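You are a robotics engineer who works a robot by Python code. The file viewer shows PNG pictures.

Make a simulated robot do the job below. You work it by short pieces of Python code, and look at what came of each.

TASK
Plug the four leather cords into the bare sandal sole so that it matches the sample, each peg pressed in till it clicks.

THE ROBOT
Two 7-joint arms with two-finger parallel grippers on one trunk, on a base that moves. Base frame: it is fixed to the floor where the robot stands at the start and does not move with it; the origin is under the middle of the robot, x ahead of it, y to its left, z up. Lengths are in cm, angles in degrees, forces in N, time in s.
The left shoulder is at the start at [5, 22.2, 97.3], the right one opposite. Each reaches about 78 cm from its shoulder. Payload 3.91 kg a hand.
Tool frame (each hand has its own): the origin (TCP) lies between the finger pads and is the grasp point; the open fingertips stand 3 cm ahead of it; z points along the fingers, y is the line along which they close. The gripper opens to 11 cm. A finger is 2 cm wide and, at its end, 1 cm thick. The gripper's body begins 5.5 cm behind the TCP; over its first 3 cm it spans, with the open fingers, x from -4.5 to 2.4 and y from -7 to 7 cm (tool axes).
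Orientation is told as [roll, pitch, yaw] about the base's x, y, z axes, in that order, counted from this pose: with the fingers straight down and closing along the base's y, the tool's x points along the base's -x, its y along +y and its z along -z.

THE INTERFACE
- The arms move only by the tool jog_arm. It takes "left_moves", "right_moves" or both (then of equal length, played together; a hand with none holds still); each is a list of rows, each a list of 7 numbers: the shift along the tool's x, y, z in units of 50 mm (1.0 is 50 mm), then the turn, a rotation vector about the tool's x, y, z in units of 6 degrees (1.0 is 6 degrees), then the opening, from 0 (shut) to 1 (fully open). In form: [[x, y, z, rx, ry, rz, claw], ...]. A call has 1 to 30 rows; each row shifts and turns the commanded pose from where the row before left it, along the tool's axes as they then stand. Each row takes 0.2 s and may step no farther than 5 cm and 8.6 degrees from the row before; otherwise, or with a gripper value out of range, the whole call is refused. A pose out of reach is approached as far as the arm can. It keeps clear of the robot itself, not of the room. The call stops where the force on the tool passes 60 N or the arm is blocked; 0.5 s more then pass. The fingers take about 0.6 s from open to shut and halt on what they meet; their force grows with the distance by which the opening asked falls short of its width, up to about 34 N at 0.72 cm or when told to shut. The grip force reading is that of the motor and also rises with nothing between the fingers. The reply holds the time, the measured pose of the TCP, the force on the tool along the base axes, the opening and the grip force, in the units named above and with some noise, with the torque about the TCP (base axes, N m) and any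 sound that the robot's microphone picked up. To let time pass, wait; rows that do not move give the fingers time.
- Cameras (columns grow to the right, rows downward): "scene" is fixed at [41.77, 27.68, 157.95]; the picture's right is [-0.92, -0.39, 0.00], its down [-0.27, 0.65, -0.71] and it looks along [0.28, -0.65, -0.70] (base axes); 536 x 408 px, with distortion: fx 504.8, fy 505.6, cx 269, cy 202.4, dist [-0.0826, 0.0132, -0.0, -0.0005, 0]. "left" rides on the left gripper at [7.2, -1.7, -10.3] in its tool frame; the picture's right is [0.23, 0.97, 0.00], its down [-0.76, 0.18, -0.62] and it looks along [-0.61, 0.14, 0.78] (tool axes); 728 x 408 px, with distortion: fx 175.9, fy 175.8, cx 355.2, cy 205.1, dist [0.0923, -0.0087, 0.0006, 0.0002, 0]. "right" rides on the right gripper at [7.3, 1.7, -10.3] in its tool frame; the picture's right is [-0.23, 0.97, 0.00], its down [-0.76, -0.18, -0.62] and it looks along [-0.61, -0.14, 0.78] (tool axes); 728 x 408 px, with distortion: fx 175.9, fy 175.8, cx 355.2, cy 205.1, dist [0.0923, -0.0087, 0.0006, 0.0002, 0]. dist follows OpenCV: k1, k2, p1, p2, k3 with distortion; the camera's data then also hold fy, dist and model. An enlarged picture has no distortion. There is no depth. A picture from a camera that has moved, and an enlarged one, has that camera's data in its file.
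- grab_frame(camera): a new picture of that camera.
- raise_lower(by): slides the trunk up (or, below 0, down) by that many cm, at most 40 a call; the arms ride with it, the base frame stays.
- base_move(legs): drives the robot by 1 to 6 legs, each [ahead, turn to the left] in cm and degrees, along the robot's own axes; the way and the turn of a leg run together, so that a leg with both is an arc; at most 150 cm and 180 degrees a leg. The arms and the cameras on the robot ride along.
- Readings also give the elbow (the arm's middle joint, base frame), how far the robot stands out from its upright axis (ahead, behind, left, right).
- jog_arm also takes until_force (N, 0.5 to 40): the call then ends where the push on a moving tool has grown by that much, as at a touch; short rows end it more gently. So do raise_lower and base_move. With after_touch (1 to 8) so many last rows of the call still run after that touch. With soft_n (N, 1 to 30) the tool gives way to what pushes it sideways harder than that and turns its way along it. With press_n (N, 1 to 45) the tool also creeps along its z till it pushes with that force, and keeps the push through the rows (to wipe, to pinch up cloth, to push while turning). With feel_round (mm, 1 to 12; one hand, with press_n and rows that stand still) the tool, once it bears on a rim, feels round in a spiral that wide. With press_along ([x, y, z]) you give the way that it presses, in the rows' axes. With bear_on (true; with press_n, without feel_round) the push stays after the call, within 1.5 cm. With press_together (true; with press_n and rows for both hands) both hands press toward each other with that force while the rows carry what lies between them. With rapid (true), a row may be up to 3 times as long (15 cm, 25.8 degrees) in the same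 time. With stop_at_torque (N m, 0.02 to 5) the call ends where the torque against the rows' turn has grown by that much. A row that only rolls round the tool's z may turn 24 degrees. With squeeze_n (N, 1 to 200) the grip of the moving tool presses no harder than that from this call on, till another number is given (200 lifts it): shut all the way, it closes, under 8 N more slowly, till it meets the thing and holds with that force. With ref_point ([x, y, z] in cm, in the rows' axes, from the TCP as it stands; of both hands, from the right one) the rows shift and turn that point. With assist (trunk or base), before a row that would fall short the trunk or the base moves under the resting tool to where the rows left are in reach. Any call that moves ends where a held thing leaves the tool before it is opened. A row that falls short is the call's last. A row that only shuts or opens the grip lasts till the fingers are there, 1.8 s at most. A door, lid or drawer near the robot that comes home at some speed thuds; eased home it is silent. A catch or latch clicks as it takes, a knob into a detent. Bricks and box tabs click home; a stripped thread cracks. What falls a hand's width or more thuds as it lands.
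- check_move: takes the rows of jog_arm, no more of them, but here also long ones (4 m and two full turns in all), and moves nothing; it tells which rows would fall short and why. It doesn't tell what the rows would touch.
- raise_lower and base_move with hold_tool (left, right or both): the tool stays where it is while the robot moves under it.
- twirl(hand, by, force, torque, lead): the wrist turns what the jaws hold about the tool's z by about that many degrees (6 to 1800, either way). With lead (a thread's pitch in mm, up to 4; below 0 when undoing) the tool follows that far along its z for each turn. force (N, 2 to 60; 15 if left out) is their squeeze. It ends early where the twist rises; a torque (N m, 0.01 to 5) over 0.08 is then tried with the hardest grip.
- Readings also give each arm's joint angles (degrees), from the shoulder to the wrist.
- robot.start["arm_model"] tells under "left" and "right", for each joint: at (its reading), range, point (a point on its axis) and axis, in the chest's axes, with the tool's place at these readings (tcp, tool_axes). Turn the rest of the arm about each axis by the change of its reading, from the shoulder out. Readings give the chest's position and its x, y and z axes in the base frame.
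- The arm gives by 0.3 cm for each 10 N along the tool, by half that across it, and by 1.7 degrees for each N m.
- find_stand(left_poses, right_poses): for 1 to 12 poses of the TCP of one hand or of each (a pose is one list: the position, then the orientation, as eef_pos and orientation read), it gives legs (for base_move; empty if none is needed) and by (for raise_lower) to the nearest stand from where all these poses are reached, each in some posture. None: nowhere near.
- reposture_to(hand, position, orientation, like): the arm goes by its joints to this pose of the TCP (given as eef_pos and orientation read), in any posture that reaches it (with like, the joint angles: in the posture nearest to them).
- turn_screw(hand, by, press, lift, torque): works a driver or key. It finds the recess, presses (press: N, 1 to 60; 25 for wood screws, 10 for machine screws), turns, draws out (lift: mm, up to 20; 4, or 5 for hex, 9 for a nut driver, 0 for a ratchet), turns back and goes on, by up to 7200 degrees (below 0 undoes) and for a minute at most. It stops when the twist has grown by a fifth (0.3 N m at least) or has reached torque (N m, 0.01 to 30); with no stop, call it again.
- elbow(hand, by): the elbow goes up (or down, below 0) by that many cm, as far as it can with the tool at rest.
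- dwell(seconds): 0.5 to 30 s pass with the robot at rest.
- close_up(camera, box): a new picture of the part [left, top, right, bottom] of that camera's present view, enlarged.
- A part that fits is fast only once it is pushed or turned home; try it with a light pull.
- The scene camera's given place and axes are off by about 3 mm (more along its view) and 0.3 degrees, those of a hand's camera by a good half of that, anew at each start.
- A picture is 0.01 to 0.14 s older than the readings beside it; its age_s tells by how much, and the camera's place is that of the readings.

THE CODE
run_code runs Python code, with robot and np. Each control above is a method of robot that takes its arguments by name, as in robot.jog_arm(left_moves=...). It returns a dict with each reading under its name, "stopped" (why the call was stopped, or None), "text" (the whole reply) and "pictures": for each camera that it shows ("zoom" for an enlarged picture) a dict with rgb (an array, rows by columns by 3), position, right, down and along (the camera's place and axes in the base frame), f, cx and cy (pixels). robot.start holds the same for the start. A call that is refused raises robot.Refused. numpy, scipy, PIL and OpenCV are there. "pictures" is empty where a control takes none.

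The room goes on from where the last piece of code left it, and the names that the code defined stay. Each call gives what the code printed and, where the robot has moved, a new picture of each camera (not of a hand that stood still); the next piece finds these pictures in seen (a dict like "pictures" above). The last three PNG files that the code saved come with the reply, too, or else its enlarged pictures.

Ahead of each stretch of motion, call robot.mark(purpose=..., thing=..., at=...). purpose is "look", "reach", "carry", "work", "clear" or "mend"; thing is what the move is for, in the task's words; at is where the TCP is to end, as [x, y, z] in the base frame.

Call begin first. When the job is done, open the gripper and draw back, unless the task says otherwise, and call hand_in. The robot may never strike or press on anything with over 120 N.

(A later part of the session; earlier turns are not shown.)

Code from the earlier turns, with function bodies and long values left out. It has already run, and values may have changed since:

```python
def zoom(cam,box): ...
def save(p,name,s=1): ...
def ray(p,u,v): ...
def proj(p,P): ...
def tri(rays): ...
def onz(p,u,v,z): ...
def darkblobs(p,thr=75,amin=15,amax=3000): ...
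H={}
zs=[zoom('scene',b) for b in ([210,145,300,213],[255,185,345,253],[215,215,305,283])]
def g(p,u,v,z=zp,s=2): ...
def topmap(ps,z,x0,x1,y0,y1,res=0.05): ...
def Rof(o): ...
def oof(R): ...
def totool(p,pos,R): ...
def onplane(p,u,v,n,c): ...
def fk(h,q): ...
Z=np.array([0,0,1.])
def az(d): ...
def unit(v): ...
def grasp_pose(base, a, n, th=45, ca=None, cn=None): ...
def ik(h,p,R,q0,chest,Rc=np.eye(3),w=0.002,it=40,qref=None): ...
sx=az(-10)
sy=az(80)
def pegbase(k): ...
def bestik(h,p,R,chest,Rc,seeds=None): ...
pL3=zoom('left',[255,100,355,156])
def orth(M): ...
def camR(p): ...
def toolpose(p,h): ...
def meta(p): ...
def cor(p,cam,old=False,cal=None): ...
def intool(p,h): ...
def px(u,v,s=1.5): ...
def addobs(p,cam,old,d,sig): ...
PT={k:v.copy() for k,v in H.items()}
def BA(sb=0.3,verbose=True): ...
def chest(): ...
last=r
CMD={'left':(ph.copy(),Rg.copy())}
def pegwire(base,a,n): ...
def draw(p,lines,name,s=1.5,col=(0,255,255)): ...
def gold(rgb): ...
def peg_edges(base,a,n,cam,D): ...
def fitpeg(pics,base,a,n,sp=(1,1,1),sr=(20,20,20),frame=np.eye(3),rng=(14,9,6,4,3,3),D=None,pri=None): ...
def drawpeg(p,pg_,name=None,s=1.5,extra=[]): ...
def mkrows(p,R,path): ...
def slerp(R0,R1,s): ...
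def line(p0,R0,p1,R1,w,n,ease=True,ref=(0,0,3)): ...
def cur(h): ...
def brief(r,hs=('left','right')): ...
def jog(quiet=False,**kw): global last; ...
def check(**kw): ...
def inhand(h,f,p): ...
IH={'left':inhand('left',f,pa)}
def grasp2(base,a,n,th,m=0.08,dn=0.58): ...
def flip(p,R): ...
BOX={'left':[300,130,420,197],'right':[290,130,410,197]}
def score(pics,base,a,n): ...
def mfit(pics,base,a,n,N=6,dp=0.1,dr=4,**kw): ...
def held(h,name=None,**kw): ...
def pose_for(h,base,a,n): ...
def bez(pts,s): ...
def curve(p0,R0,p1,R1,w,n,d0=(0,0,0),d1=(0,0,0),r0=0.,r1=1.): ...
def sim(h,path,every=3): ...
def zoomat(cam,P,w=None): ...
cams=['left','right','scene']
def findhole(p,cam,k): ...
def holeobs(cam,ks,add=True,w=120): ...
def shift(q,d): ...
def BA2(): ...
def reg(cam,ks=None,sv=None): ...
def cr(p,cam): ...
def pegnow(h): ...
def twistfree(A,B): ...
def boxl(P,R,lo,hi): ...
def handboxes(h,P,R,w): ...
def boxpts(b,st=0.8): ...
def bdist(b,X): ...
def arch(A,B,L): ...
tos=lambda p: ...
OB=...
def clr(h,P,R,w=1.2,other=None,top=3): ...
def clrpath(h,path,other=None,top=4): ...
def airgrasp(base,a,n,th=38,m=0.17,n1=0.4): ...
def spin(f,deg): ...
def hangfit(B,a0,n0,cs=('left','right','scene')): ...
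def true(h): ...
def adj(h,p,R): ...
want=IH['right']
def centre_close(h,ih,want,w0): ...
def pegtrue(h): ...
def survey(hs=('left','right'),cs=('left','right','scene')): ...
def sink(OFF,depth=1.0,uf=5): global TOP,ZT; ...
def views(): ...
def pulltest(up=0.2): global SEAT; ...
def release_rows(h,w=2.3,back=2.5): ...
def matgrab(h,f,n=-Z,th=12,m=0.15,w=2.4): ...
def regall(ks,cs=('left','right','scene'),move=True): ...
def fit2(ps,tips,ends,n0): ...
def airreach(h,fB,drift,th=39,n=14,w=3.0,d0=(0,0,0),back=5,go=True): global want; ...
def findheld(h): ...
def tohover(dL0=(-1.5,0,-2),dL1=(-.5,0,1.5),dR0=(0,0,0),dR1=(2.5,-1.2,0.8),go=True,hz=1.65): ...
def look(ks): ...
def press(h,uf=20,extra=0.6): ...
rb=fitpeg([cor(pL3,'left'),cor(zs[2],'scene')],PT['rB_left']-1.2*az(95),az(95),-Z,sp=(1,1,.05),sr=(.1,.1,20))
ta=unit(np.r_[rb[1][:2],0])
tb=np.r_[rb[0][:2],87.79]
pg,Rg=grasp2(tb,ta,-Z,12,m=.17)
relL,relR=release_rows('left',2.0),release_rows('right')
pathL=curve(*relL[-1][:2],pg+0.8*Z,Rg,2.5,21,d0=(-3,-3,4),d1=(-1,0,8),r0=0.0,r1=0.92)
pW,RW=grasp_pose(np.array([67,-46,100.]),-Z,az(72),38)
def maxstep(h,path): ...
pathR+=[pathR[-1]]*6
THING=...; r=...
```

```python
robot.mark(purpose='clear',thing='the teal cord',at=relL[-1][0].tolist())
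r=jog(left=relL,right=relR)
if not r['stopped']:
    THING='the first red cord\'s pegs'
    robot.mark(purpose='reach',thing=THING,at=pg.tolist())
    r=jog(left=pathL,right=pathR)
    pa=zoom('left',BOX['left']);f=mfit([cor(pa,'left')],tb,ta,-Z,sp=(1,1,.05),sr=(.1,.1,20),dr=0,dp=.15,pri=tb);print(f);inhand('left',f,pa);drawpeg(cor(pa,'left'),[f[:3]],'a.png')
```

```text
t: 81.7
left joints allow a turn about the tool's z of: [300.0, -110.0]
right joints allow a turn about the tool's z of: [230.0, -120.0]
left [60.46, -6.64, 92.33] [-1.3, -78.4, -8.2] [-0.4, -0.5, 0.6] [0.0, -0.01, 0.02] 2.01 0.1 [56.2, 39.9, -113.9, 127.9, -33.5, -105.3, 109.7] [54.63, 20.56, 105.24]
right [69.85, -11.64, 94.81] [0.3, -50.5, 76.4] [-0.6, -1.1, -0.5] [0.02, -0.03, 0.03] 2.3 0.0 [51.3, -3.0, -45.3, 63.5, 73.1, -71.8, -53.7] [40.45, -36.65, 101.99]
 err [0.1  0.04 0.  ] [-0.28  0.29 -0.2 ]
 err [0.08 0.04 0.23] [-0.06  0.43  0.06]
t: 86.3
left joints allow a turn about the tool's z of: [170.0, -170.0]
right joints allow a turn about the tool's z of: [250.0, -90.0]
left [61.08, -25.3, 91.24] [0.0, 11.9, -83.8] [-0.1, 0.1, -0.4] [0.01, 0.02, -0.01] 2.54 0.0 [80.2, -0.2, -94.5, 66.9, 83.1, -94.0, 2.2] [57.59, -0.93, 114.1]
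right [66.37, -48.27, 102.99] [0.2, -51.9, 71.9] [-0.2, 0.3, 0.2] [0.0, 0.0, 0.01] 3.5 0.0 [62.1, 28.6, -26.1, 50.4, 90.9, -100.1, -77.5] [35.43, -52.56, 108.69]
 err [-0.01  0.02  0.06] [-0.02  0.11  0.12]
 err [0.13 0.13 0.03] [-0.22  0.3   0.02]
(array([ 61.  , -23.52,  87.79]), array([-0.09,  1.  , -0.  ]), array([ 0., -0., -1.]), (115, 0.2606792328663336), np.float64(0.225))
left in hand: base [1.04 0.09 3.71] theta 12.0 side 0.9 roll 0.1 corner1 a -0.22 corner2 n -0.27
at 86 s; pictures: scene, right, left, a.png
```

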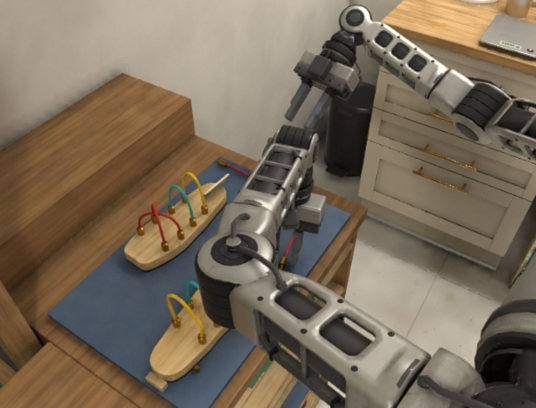

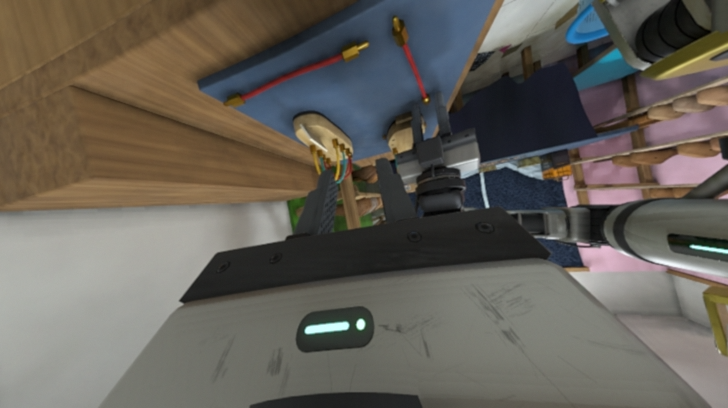

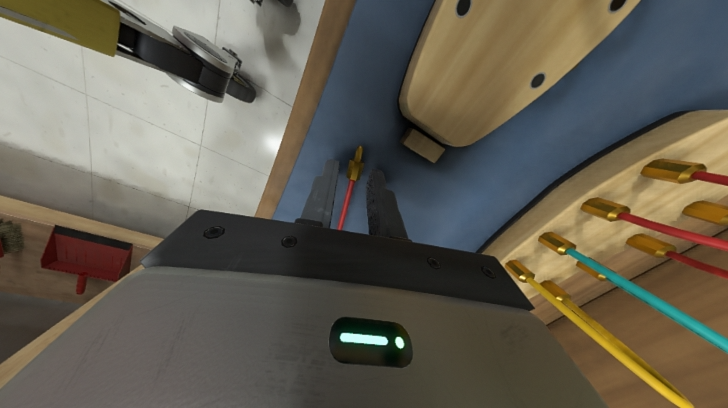

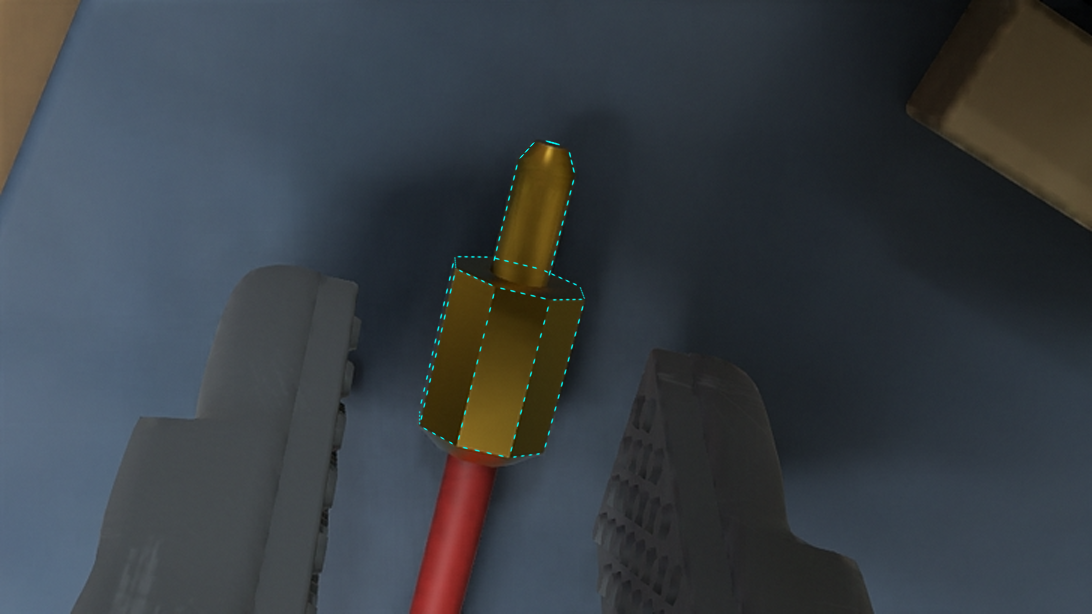

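```python
pRA=zoom('right',[215,25,385,120])
r=matgrab('left',f,m=0.18)
pA,RA=pose_for('left',H['N1']-2.5*sy+[0,0,9.3],-Z-0.33*az(28),az(-3))
pathL=curve(*CMD['left'],pA,RA,0,21,d0=(0,-2,15),d1=(0,-3,4),r0=0.12,r1=0.92)
pW,RW=grasp_pose(np.array([66,-34,98.]),-Z,az(72),38)
pathR=[(CMD['right'][0],CMD['right'][1],3.5)]*11+line(*CMD['right'],pW,RW,3.5,10)
t=check(left=pathL,right=pathR);c=clrpath('left',pathL,pathR,5);print(t,c,maxstep('left',pathL));sim('left',pathL,7)
if t.startswith('every') and 0.9<r['left_gripper_width']<1.25:
    robot.mark(purpose='carry',thing='the first red cord',at=pA.tolist())
    r=jog(left=pathL,right=pathR);IH['left']=held('left','b.png')
```

```text
STOPPED stopped in row 8 (left hand): the force on the tool changed by as much as was asked; the commanded pose now lies on the row's line, as far along as the tool got
t: 88.3
left joints allow a turn about the tool's z of: [170.0, -170.0]
stopped in row 8 (left hand): the force on the tool changed by as much as was asked; the commanded pose now lies on the row's line, as far along as the tool got
left [61.09, -25.24, 90.24] [0.0, 11.8, -84.7] [-1.6, 0.0, 0.6] [-0.02, -0.01, 0.02] 2.54 0.1 [79.4, 0.0, -95.0, 66.7, 82.3, -93.1, 1.0] [57.44, -0.88, 113.69]
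 err [0.02 0.26 0.27] [-0.02 -0.    0.14]
t: 89.3
left_mean force: [0.0, -0.2, 0.38]
right_mean force: [0.23, 0.03, 0.17]
left joints allow a turn about the tool's z of: [170.0, -170.0]
left [61.09, -25.24, 90.24] [0.0, 11.9, -84.7] [-0.1, -0.7, 0.8] [0.01, 0.0, -0.01] 1.09 33.7 [79.4, 0.0, -95.0, 66.7, 82.3, -93.1, 1.1] [57.44, -0.88, 113.69]
 err [0. 0. 0.] [ 0.   -0.01 -0.01]
((74, 0.2738058250887003), np.float64(0.134))
left in hand: base [ 1.08 -0.01  2.78] theta 11.8 side 0.4 roll 0.1 corner1 a -0.06 corner2 n 0.64
every row is in reach [(1.24, 'mat', 'tip', 0), (4.14, 'sole', 'tip', 0), (8.07, 'teal', 'tip', 20), (11.15, 's_yellow', 'body', 0), (11.25, 'yellow', 'tip', 20)] (np.float64(1.577259283986737), np.float64(7.924977943326411))
6 [ 61.1 -24.2 100.4] [ 88.  12. -88.  91.  79. -92.  31.] 0.0 [ 60.   5. 118.]
13 [ 61.  -19.5 103.9] [ 87.  24. -91. 124.  43. -95.  90.] 0.0 [ 60.  11. 118.]
20 [ 60.8 -16.5 101.2] [  79.   21. -102.  128.   14. -112.  120.] 0.0 [ 60.  10. 113.]
t: 93.9
left joints allow a turn about the tool's z of: [240.0, -120.0]
right joints allow a turn about the tool's z of: [230.0, -110.0]
left [60.75, -16.5, 101.14] [-21.1, -61.0, 15.4] [-0.8, 0.1, 0.0] [0.0, 0.02, 0.02] 1.08 34.2 [78.0, 21.4, -101.0, 127.8, 13.4, -112.1, 119.4] [59.4, 10.11, 112.99]
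right [65.46, -36.25, 101.14] [0.1, -51.9, 71.9] [0.8, 0.0, -0.5] [-0.02, -0.02, -0.02] 3.5 0.1 [49.4, 24.8, -27.3, 76.8, 87.9, -90.2, -59.5] [33.77, -50.22, 102.67]
 err [ 0.01  0.03 -0.11] [ 0.07 -0.01 -0.19]
 err [0.28 0.01 0.27] [-0.04  0.25  0.02]
((82, 0.2308029778693932), np.float64(0.26))
left in hand: base [ 1.08 -0.    2.78] theta 10.9 side 0.3 roll 0.4 corner1 a -0.07 corner2 n 0.6
at 94 s; pictures: scene, right, left, a.png, b.png
```

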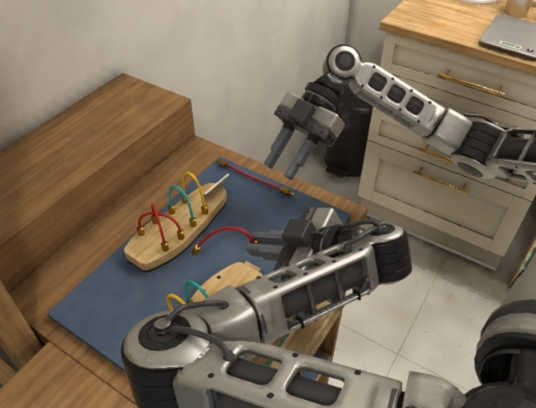

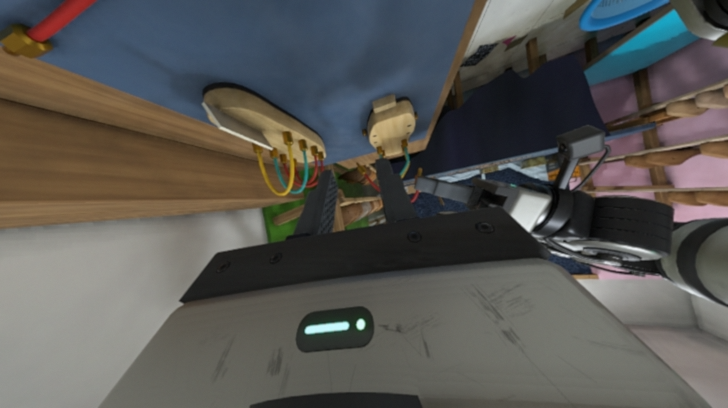

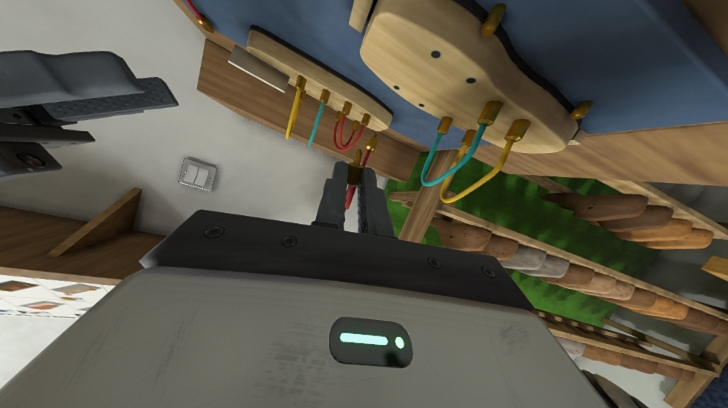

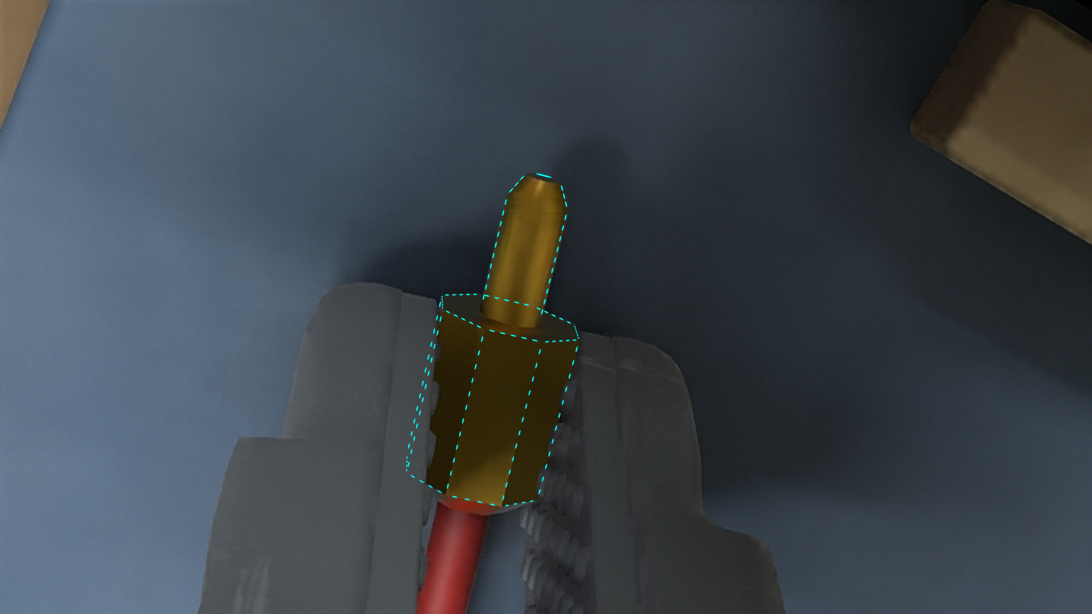

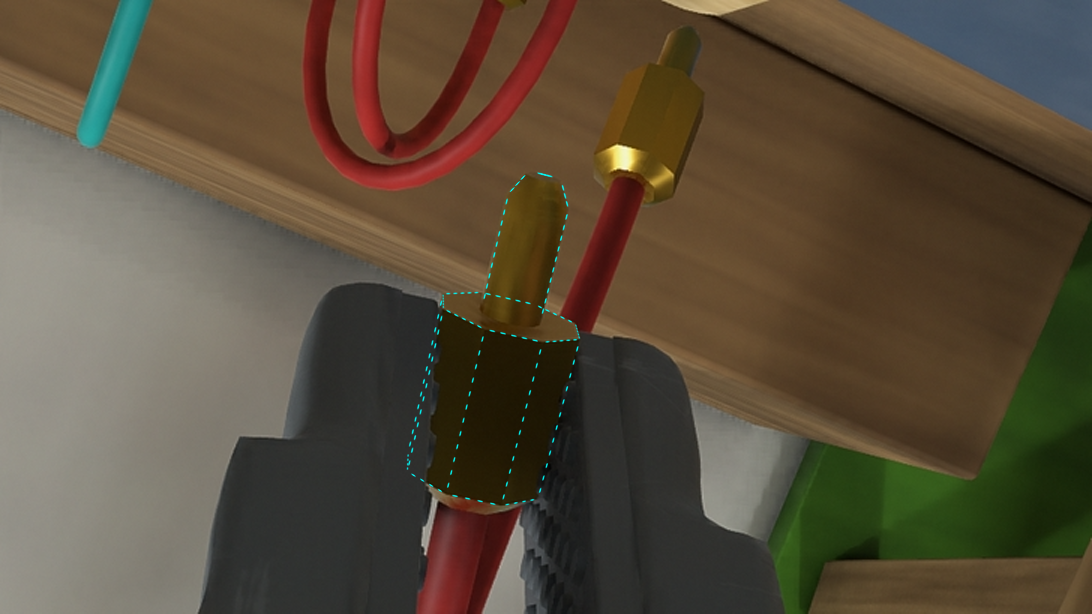

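```python
FREE=['N1','N2','F1','F2'];regall(FREE)
B,e=tri([ray(cr(seen['left'],'left'),371,145),ray(cr(seen['scene'],'scene'),195,250)]);print(B,e)
ps=[cr(zoomat(c,B),c) for c in cams]
for p,n in zip(ps,'abc'): save(p,n+'.png',1.5)
```

```text
sole moved [ 0.03  0.07 -0.08] {'left': array([-0.06, -0.01, -0.05, -0.02,  0.04, -0.01]), 'right': array([-0.02, -0.01,  0.01,  0.01, -0.  ,  0.03]), 'scene': array([ 0.,  0.,  0.,  0., -0.,  0.])} [('l', 'N1'), ('l', 'N2'), ('l', 'F1'), ('l', 'F2'), ('r', 'N1'), ('r', 'N2'), ('r', 'F1'), ('r', 'F2'), ('s', 'F1')] 0.24053669594587745
[ 73.01 -15.61  95.16] [0.05159079229969191, 0.051590792299704306]
at 94 s; pictures: a.png, b.png, c.png
```

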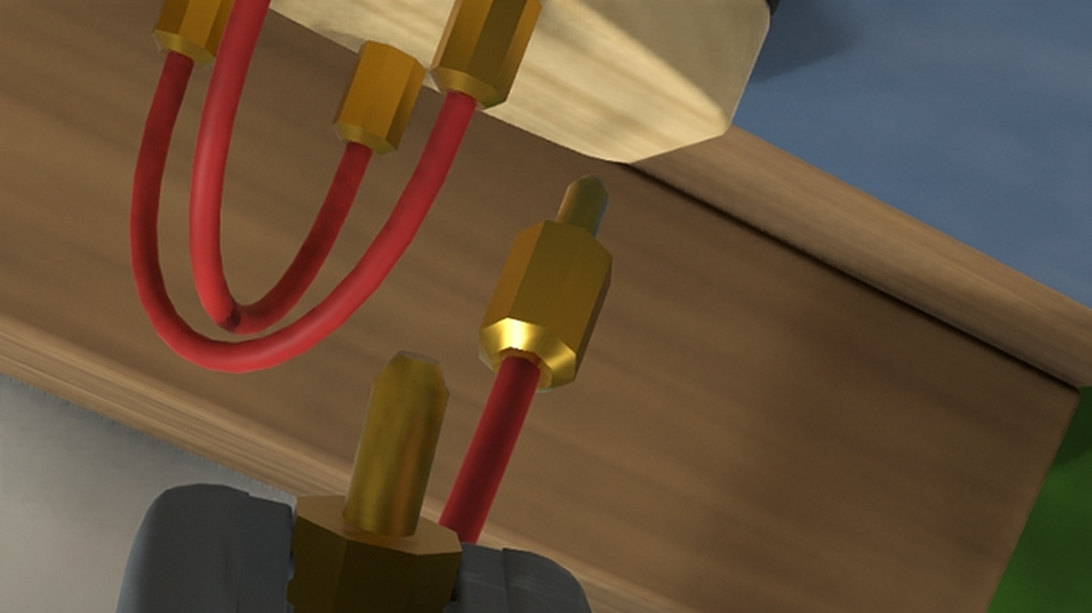

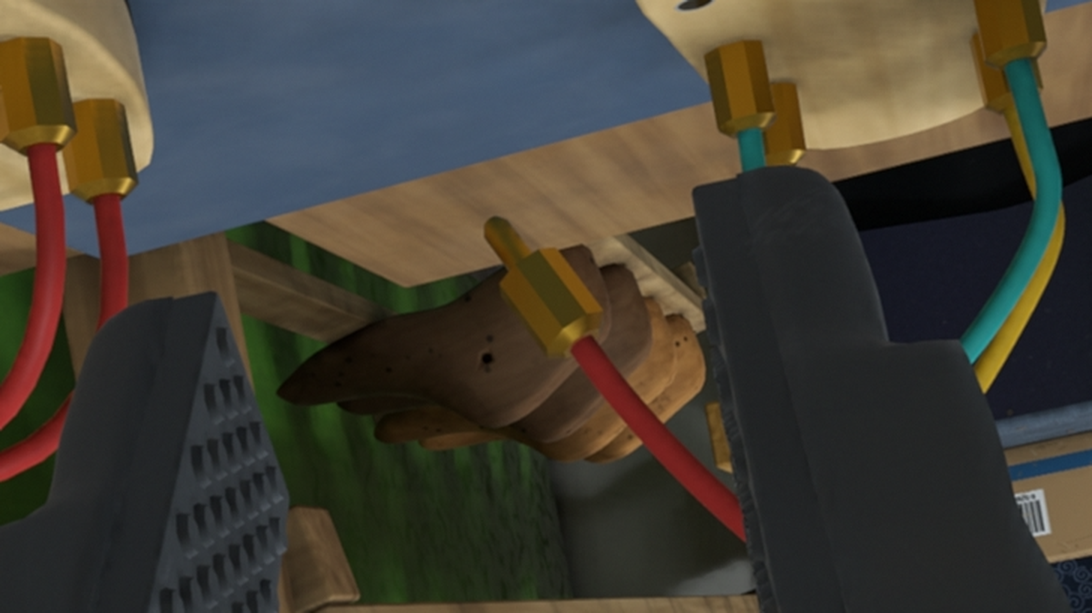

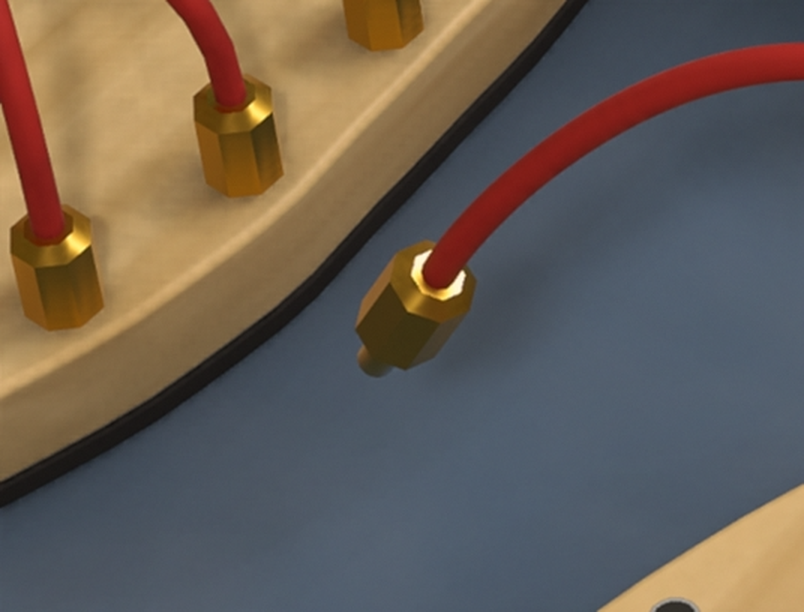

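```python
fB=fit2(ps,[(591,181),(494,219),(372,366)],[(520,365),(583,342),(440,275)],az(72))
A=pegnow('left');v=twistfree(A,fB)@np.cross(A[2],A[1]);print('twist-free n',np.degrees(np.arctan2(v[1],v[0])))
OB['teal']=arch(H['N3'],H['F3'],14.8)
for d in(-45,0,45):
    g_=airgrasp(fB[0],fB[1],spin(fB,d),th=39);print(d,clr('right',*g_,2.8,CMD['left']),ik('right',*g_,last['right_joint angles'],*chest()))
for al,be in((-10,80),(-3,84),(3,86)):
    gl=pose_for('left',H['N1'],-Z,az(al));gr=airgrasp(H['F2'],-Z,az(be),th=39);print(al,be,clr('left',*gl,top=3),clr('right',*gr,other=gl,top=5),ik('right',*gr,last['right_joint angles'],*chest())[:2])
```

```text
[ 73.72 -15.63  93.45] [0.010018596611383995, 0.027389129839825218, 0.02843955712257553] 2.8889280466597893
(array([ 73.22, -15.64,  94.53]), array([ 0.46,  0.03, -0.89]), array([0.4 , 0.89, 0.23]), (299, 0.24900608127050258), np.float64(0.237)) n az 65.97573486878773
twist-free n 113.10694196632905
-45 [(0.0, 'other', 'body'), (1.84, 'mat', 'cam'), (2.13, 'sole', 'cam')] (array([ 11.82, -12.8 , -30.81,  95.55,  -1.52, -34.36, -10.27]), np.float64(2.1713805811592325e-05), array([ 26.18, -27.23,  91.38]))
0 [(0.0, 'other', 'body'), (4.09, 'sole', 'tip'), (4.37, 'teal', 'tip')] (array([ 35.45,   5.39, -37.2 ,  84.47,  61.47, -50.39, -61.85]), np.float64(0.0015198048255597788), array([ 33.78, -39.35,  95.9 ]))
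45 [(3.38, 's_yellow', 'cam'), (3.76, 'other', 'body'), (3.91, 'sole', 'tip')] (array([  60.91,   -3.28,  -41.48,   47.98,   80.71,  -81.78, -105.24]), np.float64(0.00013299208778091604), array([ 42.89, -37.45, 106.1 ]))
-10 80 [(0.06, 'sole', 'tip'), (2.6, 'mat', 'tip'), (4.9, 'teal', 'tip')] [(0.15, 'sole', 'tip'), (1.42, 'teal', 'tip'), (2.72, 'mat', 'tip'), (2.95, 'other', 'body'), (4.66, 's_red1', 'body')] (array([ 50.5 ,  -2.76, -42.91,  58.32,  75.25, -73.91, -62.98]), np.float64(0.00046523742457911586))
-3 84 [(0.04, 'sole', 'tip'), (2.6, 'mat', 'tip'), (4.87, 'teal', 'tip')] [(0.15, 'sole', 'tip'), (1.47, 'teal', 'tip'), (2.71, 'mat', 'tip'), (3.3, 'other', 'body'), (4.2, 's_red1', 'body')] (array([ 52.7 ,  -4.24, -42.72,  53.26,  77.53, -76.44, -68.36]), np.float64(0.0012664422370453736))
3 86 [(0.05, 'sole', 'tip'), (2.6, 'mat', 'tip'), (4.87, 'teal', 'tip')] [(0.17, 'sole', 'tip'), (1.44, 'teal', 'tip'), (2.71, 'mat', 'tip'), (3.51, 'other', 'body'), (4.0, 's_red1', 'body')] (array([ 53.91,  -5.07, -42.67,  50.48,  78.58, -77.71, -71.1 ]), np.float64(0.002247665999951574))
at 94 s; pictures: a.png, b.png, c.png
```

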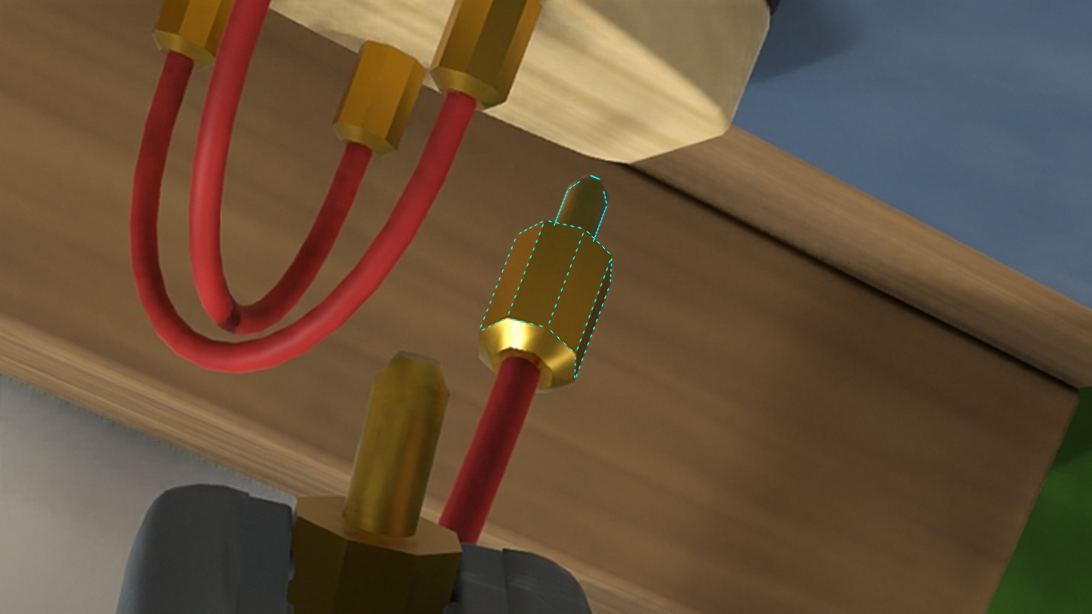

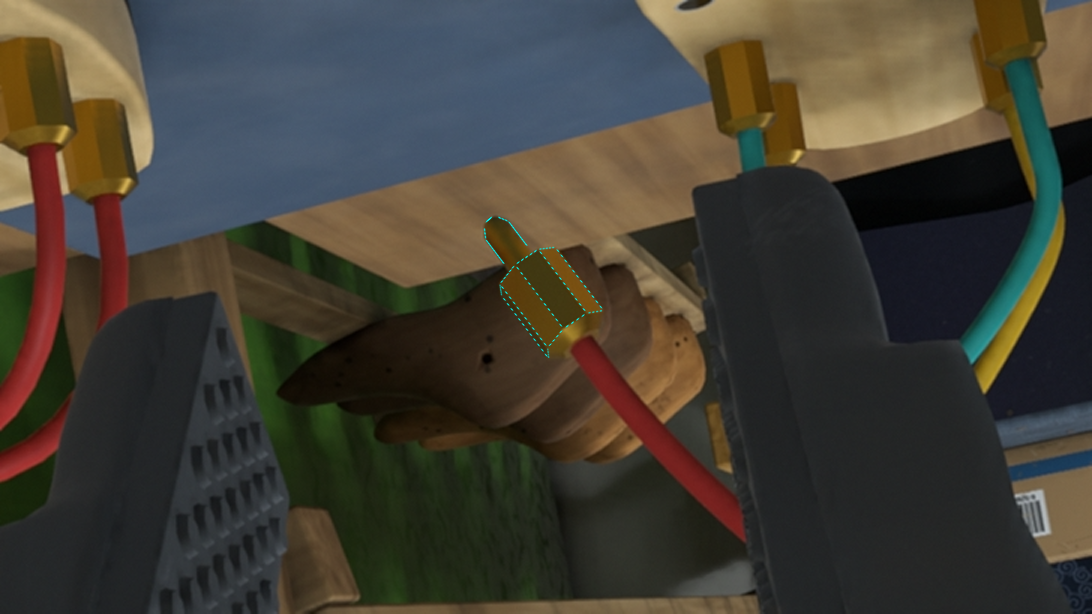

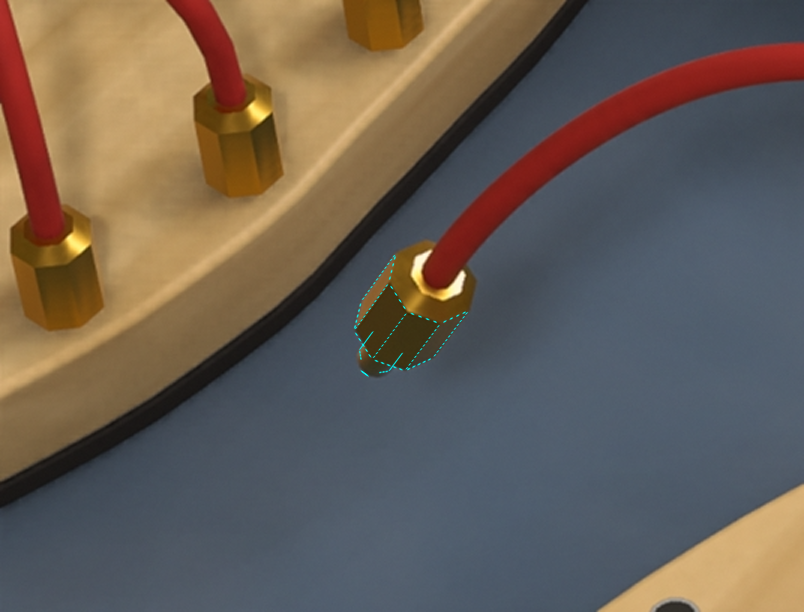

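```python
gx,gz=np.meshgrid(np.arange(-36,30,.7),np.arange(75,86.3,.7));OB['front']=(57.5*sx+np.outer(gx.ravel(),sy)+np.outer(gz.ravel(),Z),0)
for al,be in((15,90),(20,93),(25,93),(22,97)):
    gl=pose_for('left',H['N1'],-Z,az(al));gr=airgrasp(H['F2'],-Z,az(be),th=39);print(al,be,clr('left',*gl,top=3),clr('right',*gr,other=gl,top=5),ik('right',*gr,last['right_joint angles'],*chest())[:2],ik('left',*gl,last['left_joint angles'],*chest())[:2])
fB2=(fB[0],fB[1],spin(fB,45))
ih=airreach('right',fB2,np.array([-.1,.15,-.2]),d0=(0,2,2),back=4)
if ih is not None and ih[3]>0.17:
    r=centre_close('right',ih,(want[0]-0.07*want[1],want[1],want[2]),3.0);ih=held('right','b.png',rng=(20,14,9,6,4,3))
```

```text
15 90 [(0.03, 'sole', 'tip'), (2.59, 'mat', 'tip'), (3.49, 'front', 'cam')] [(0.19, 'sole', 'tip'), (1.38, 'teal', 'tip'), (2.71, 'mat', 'tip'), (3.58, 's_red1', 'body'), (3.64, 's_teal', 'body')] (array([ 56.58,  -6.97, -42.64,  44.28,  80.49, -80.24, -76.77]), np.float64(0.007777315202957231)) (array([  79.56,   -3.49, -130.8 ,  100.82,   29.11, -115.  ,  148.91]), np.float64(4.609162434426949))
20 93 [(0.03, 'sole', 'tip'), (2.59, 'mat', 'tip'), (2.72, 'front', 'cam')] [(0.16, 'sole', 'tip'), (1.34, 'teal', 'tip'), (2.71, 'mat', 'tip'), (3.24, 's_teal', 'body'), (3.26, 's_red1', 'body')] (array([ 58.89,  -8.69, -42.67,  38.81,  81.79, -82.12, -81.34]), np.float64(0.0004029934428808969)) (array([  87.27,  -12.92, -138.78,   96.52,   48.9 , -115.  ,  160.1 ]), np.float64(1.1643209242736356))
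25 93 [(0.05, 'sole', 'tip'), (1.86, 'front', 'cam'), (2.51, 'mat', 'cam')] [(0.16, 'sole', 'tip'), (1.34, 'teal', 'tip'), (2.71, 'mat', 'tip'), (3.24, 's_teal', 'body'), (3.26, 's_red1', 'body')] (array([ 58.89,  -8.69, -42.67,  38.81,  81.79, -82.12, -81.34]), np.float64(0.0004029934428808969)) (array([  88.21,  -15.9 , -139.72,   92.19,   56.03, -115.  ,  161.56]), np.float64(0.4276377879745739))
22 97 [(0.03, 'sole', 'tip'), (2.38, 'front', 'cam'), (2.59, 'mat', 'tip')] [(0.15, 'sole', 'tip'), (1.29, 'teal', 'tip'), (2.72, 'mat', 'tip'), (2.85, 's_red1', 'body'), (2.87, 's_teal', 'body')] (array([ 62.74, -11.68, -42.71,  29.53,  83.38, -84.54, -88.34]), np.float64(0.0034239635350840868)) (array([  87.89,  -14.38, -139.38,   94.82,   52.21, -115.  ,  161.01]), np.float64(0.7327696949944073))
[(3.25, 'other', 'bump', 13), (3.31, 'sole', 'tip', 13), (3.56, 's_yellow', 'cam', 13), (5.33, 'teal', 'tip', 13)] every row is in reach
t: 97.6
right joints allow a turn about the tool's z of: [280.0, -60.0]
right [72.0, -16.53, 96.8] [-34.5, -38.0, 132.7] [0.5, -0.2, -0.8] [0.0, 0.02, 0.01] 2.98 0.1 [60.1, -3.8, -40.6, 48.3, 79.4, -81.9, -105.1] [42.84, -37.43, 105.68]
 err [0.27 0.23 0.01] [-0.23  0.23 -0.08]
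((120, 0.2465572125209538), np.float64(0.265))
right in hand: base [1.53 0.41 2.58] theta 40.0 side 2.0 roll -0.0 corner1 a -0.17 corner2 n 1.93
t: 99.5
left_mean force: [-0.18, 0.13, -0.46]
right_mean force: [-0.38, 0.04, 0.13]
right joints allow a turn about the tool's z of: [280.0, -60.0]
right [71.87, -17.03, 96.72] [-32.6, -39.5, 131.8] [-0.9, -0.2, 0.9] [-0.01, 0.0, 0.03] 1.1 34.1 [60.9, -4.1, -40.4, 46.1, 80.2, -83.6, -105.1] [43.07, -36.73, 106.01]
 err [ 0.17 -0.01  0.13] [-0.34  0.15 -0.  ]
((96, 0.3904097682787247), np.float64(0.18))
right in hand: base [1.41 0.01 2.9 ] theta 38.1 side 0.5 roll -1.5 corner1 a -0.28 corner2 n 1.54
at 100 s; pictures: scene, right, a.png, b.png
```

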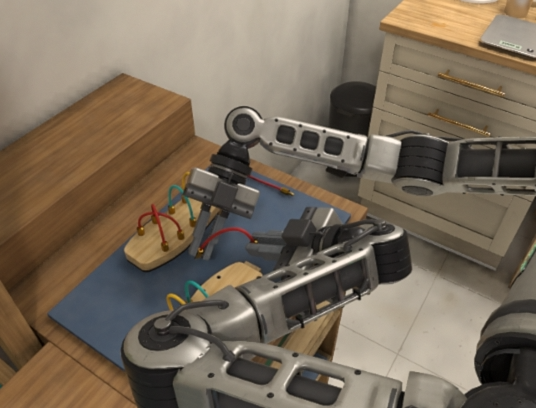

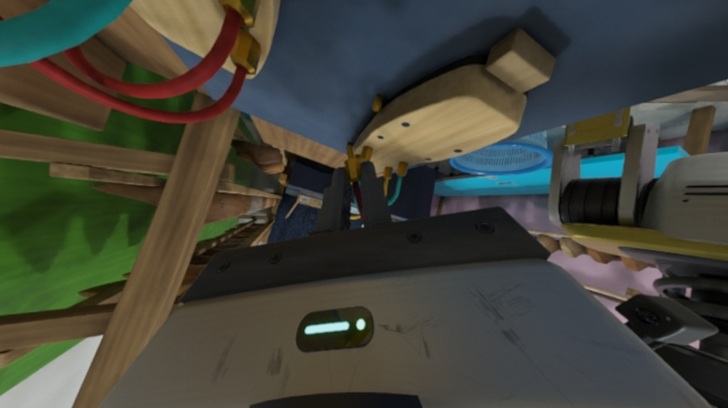

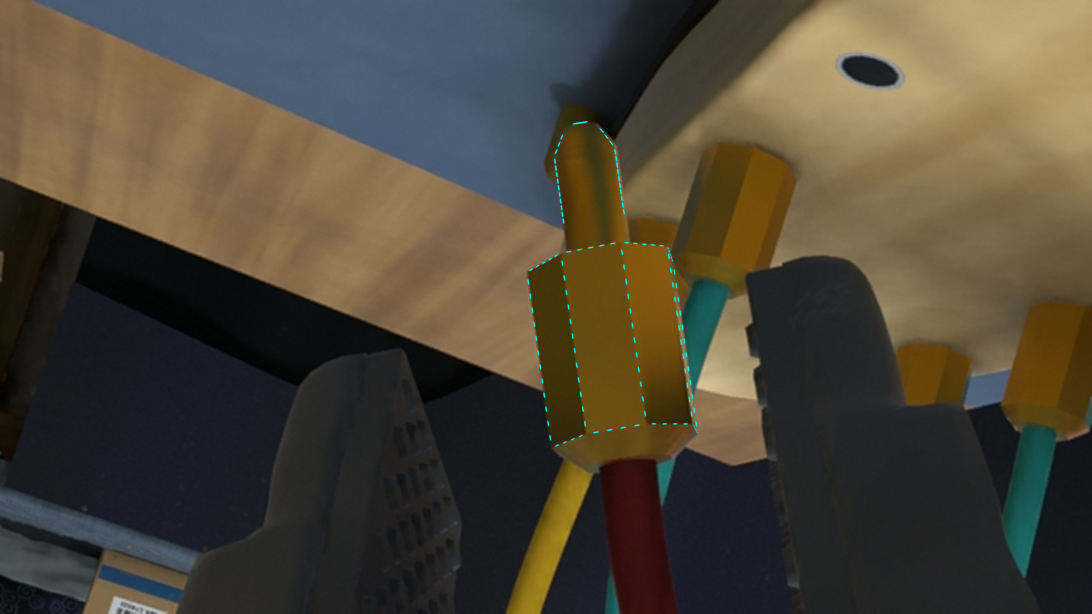

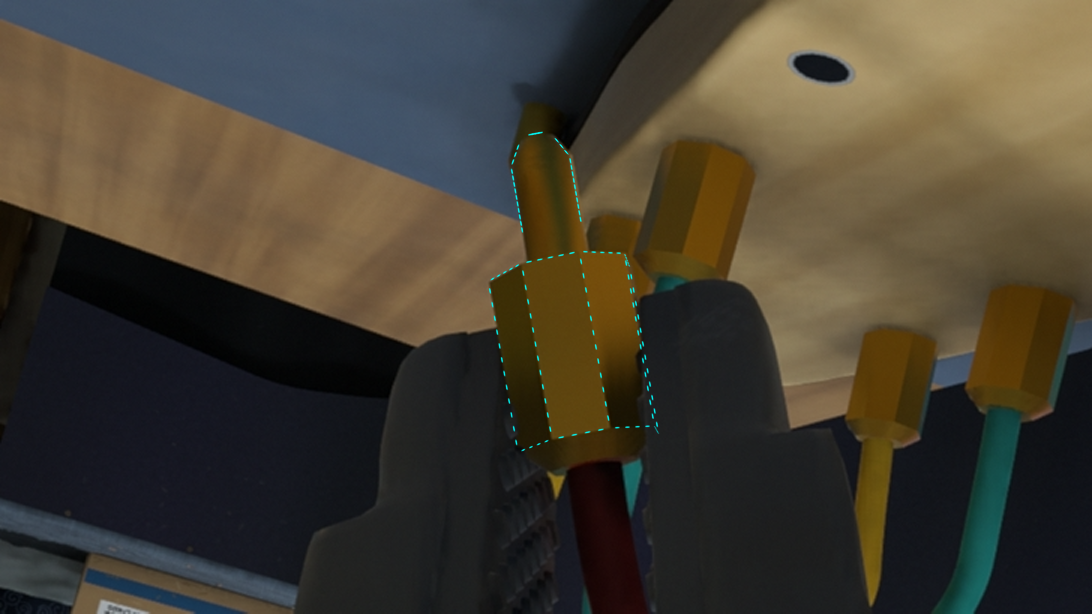

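```python
def clean(ih):
    th=np.arctan2(ih[1][2],ih[1][0]);return ih[0],np.array([np.cos(th),0,np.sin(th)]),np.array([-np.sin(th),0,np.cos(th)])
IH['right']=clean(ih);IH['left']=clean(IH['left'])
HO={'left':'N1','right':'F2'}
for al in(0,8,15,22):
    AZ={'left':al,'right':92};tohover(dL0=(-.5,0,-2),dR1=(1.5,-1.5,1),go=False)
    gl=pose_for('left',H['N1'],-Z,az(al));print(al,bestik('left',*gl,*chest()),ik('left',*gl,last['left_joint angles'],*chest())[:2])
```

```text
every row is in reach [(1.75, 'sole', 'tip', 11), (1.77, 'teal', 'tip', 11), (3.24, 's_red1', 'body', 7), (3.29, 's_teal', 'body', 7)] [(1.79, 'sole', 'tip', 10), (4.36, 'mat', 'tip', 10), (5.02, 'teal', 'tip', 10), (5.34, 'front', 'cam', 10)]
0 (np.float64(33.10952261235245), array([  5.32,  11.71, -56.34, 110.89, -64.91, -80.38,  73.78]), array([35.35, 13.17, 89.96])) (array([  61.92,   16.12, -115.2 ,  110.96,  -15.26, -115.  ,  117.08]), np.float64(1.9287357686780227))
every row is in reach [(1.75, 'sole', 'tip', 11), (1.77, 'teal', 'tip', 11), (3.24, 's_red1', 'body', 7), (3.29, 's_teal', 'body', 7)] [(1.79, 'sole', 'tip', 10), (4.35, 'mat', 'tip', 10), (4.47, 'front', 'cam', 10), (5.09, 'teal', 'tip', 10)]
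8 (np.float64(26.028842727946536), array([  2.75,   3.03, -51.95, 105.52, -72.33, -82.31,  73.22]), array([32.88,  9.34, 89.5 ])) (array([  59.98,   11.83, -111.65,  105.84,  -11.69, -115.  ,  117.65]), np.float64(4.7706656667643035))
every row is in reach [(1.75, 'sole', 'tip', 11), (1.77, 'teal', 'tip', 11), (3.24, 's_red1', 'body', 7), (3.28, 'other', 'body', 2)] [(1.79, 'sole', 'tip', 10), (3.42, 'mat', 'cam', 10), (3.54, 'front', 'cam', 10), (5.18, 'teal', 'tip', 10)]
15 (np.float64(22.711840618527415), array([  6.43,  -0.29, -53.46, 100.22, -73.67, -90.33,  75.55]), array([34.1 ,  7.1 , 89.78])) (array([  81.49,   -5.34, -132.82,  100.4 ,   33.19, -115.  ,  151.42]), np.float64(3.950866981136983))
every row is in reach [(1.75, 'sole', 'tip', 11), (1.77, 'teal', 'tip', 11), (3.24, 's_red1', 'body', 7), (3.27, 'other', 'body', 2)] [(1.79, 'sole', 'tip', 10), (2.29, 'mat', 'cam', 10), (2.46, 'front', 'cam', 10), (5.29, 'teal', 'tip', 10)]
22 (np.float64(17.462187214994632), array([  9.95,  -3.78, -54.04,  94.4 , -74.49, -97.54,  77.88]), array([35.21,  4.82, 90.27])) (array([  88.01,  -14.68, -139.51,   94.44,   52.91, -115.  ,  160.84]), np.float64(0.6399984731858689))
at 100 s; pictures: scene
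```

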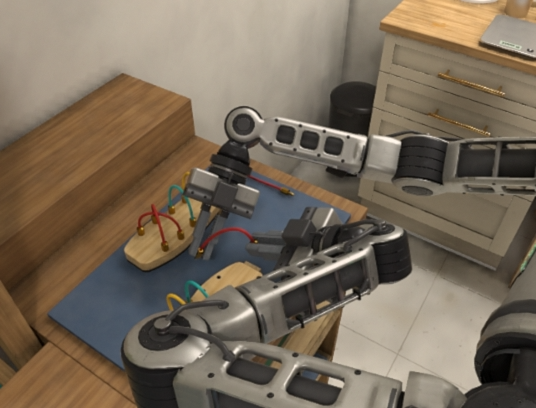

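```python
AZ={'left':15,'right':92};r=tohover(dL0=(-.5,0,-2),dR1=(1.5,-1.5,1))
if r: o=look(FREE)
```

```text
every row is in reach [(1.75, 'sole', 'tip', 11), (1.77, 'teal', 'tip', 11), (3.24, 's_red1', 'body', 7), (3.28, 'other', 'body', 2)] [(1.79, 'sole', 'tip', 10), (3.42, 'mat', 'cam', 10), (3.54, 'front', 'cam', 10), (5.18, 'teal', 'tip', 10)]
t: 102.3
left joints allow a turn about the tool's z of: [340.0, -10.0]
right joints allow a turn about the tool's z of: [250.0, -90.0]
left [60.67, -15.13, 93.02] [-1.5, -78.9, 16.9] [-0.2, -0.2, -0.5] [0.01, -0.02, 0.01] 1.08 33.8 [92.4, -13.0, -139.8, 102.8, 49.3, -115.1, 161.4] [55.25, -6.23, 118.83]
right [70.35, -13.46, 94.43] [-0.4, -52.1, 92.3] [0.6, -0.5, -1.0] [0.04, -0.01, -0.01] 1.1 33.9 [58.2, -8.0, -40.1, 43.4, 80.2, -83.2, -77.7] [42.67, -35.05, 104.87]
 err [-0.1  -0.16 -0.08] [-0.28  0.31  0.05]
 err [ 0.21 -0.1   0.1 ] [-0.09 -0.13  0.09]
((86, 0.2459300153956451), np.float64(0.221))
left in hand: base [ 1.11 -0.02  2.74] theta 10.7 side -0.0 roll -0.5 corner1 a -0.09 corner2 n 0.64
((96, 0.2987858035858024), np.float64(0.195))
right in hand: base [1.42 0.01 2.84] theta 39.1 side -0.2 roll -1.5 corner1 a -0.25 corner2 n 1.63
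right reg [ 0.01  0.05  0.17  0.12  0.03 -0.02] ['N2'] 0.2
left N1 kin [-0.12 -0.25  0.46] [-0.37 -0.56]
    left [-0.12 -0.25  0.46] [-0.37 -0.56] ((87, 0.2399348342148458), np.float64(0.202))
    right [ 0.07 -0.27  0.48] [0.06 0.24] ((58, 0.21656619136432925), np.float64(0.129))
    scene [-0.05 -0.12  0.42] [-0.11  0.48] ((8, 0.2853233321234686), np.float64(0.014))
right F2 kin [ 0.11 -0.03  0.62] [0.21 1.38]
    left [0.01 0.1  0.6 ] [0.83 1.75] ((68, 0.5239572869535898), np.float64(0.093))
    right [ 0.1  -0.05  0.63] [0.25 1.63] ((94, 0.27693185723699476), np.float64(0.184))
    scene [ 0.21 -0.14  0.72] [-0.3  -0.36] ((44, 0.6691131227634979), np.float64(0.035))
at 102 s; pictures: scene, right, left, a.png, b.png, c.png
```

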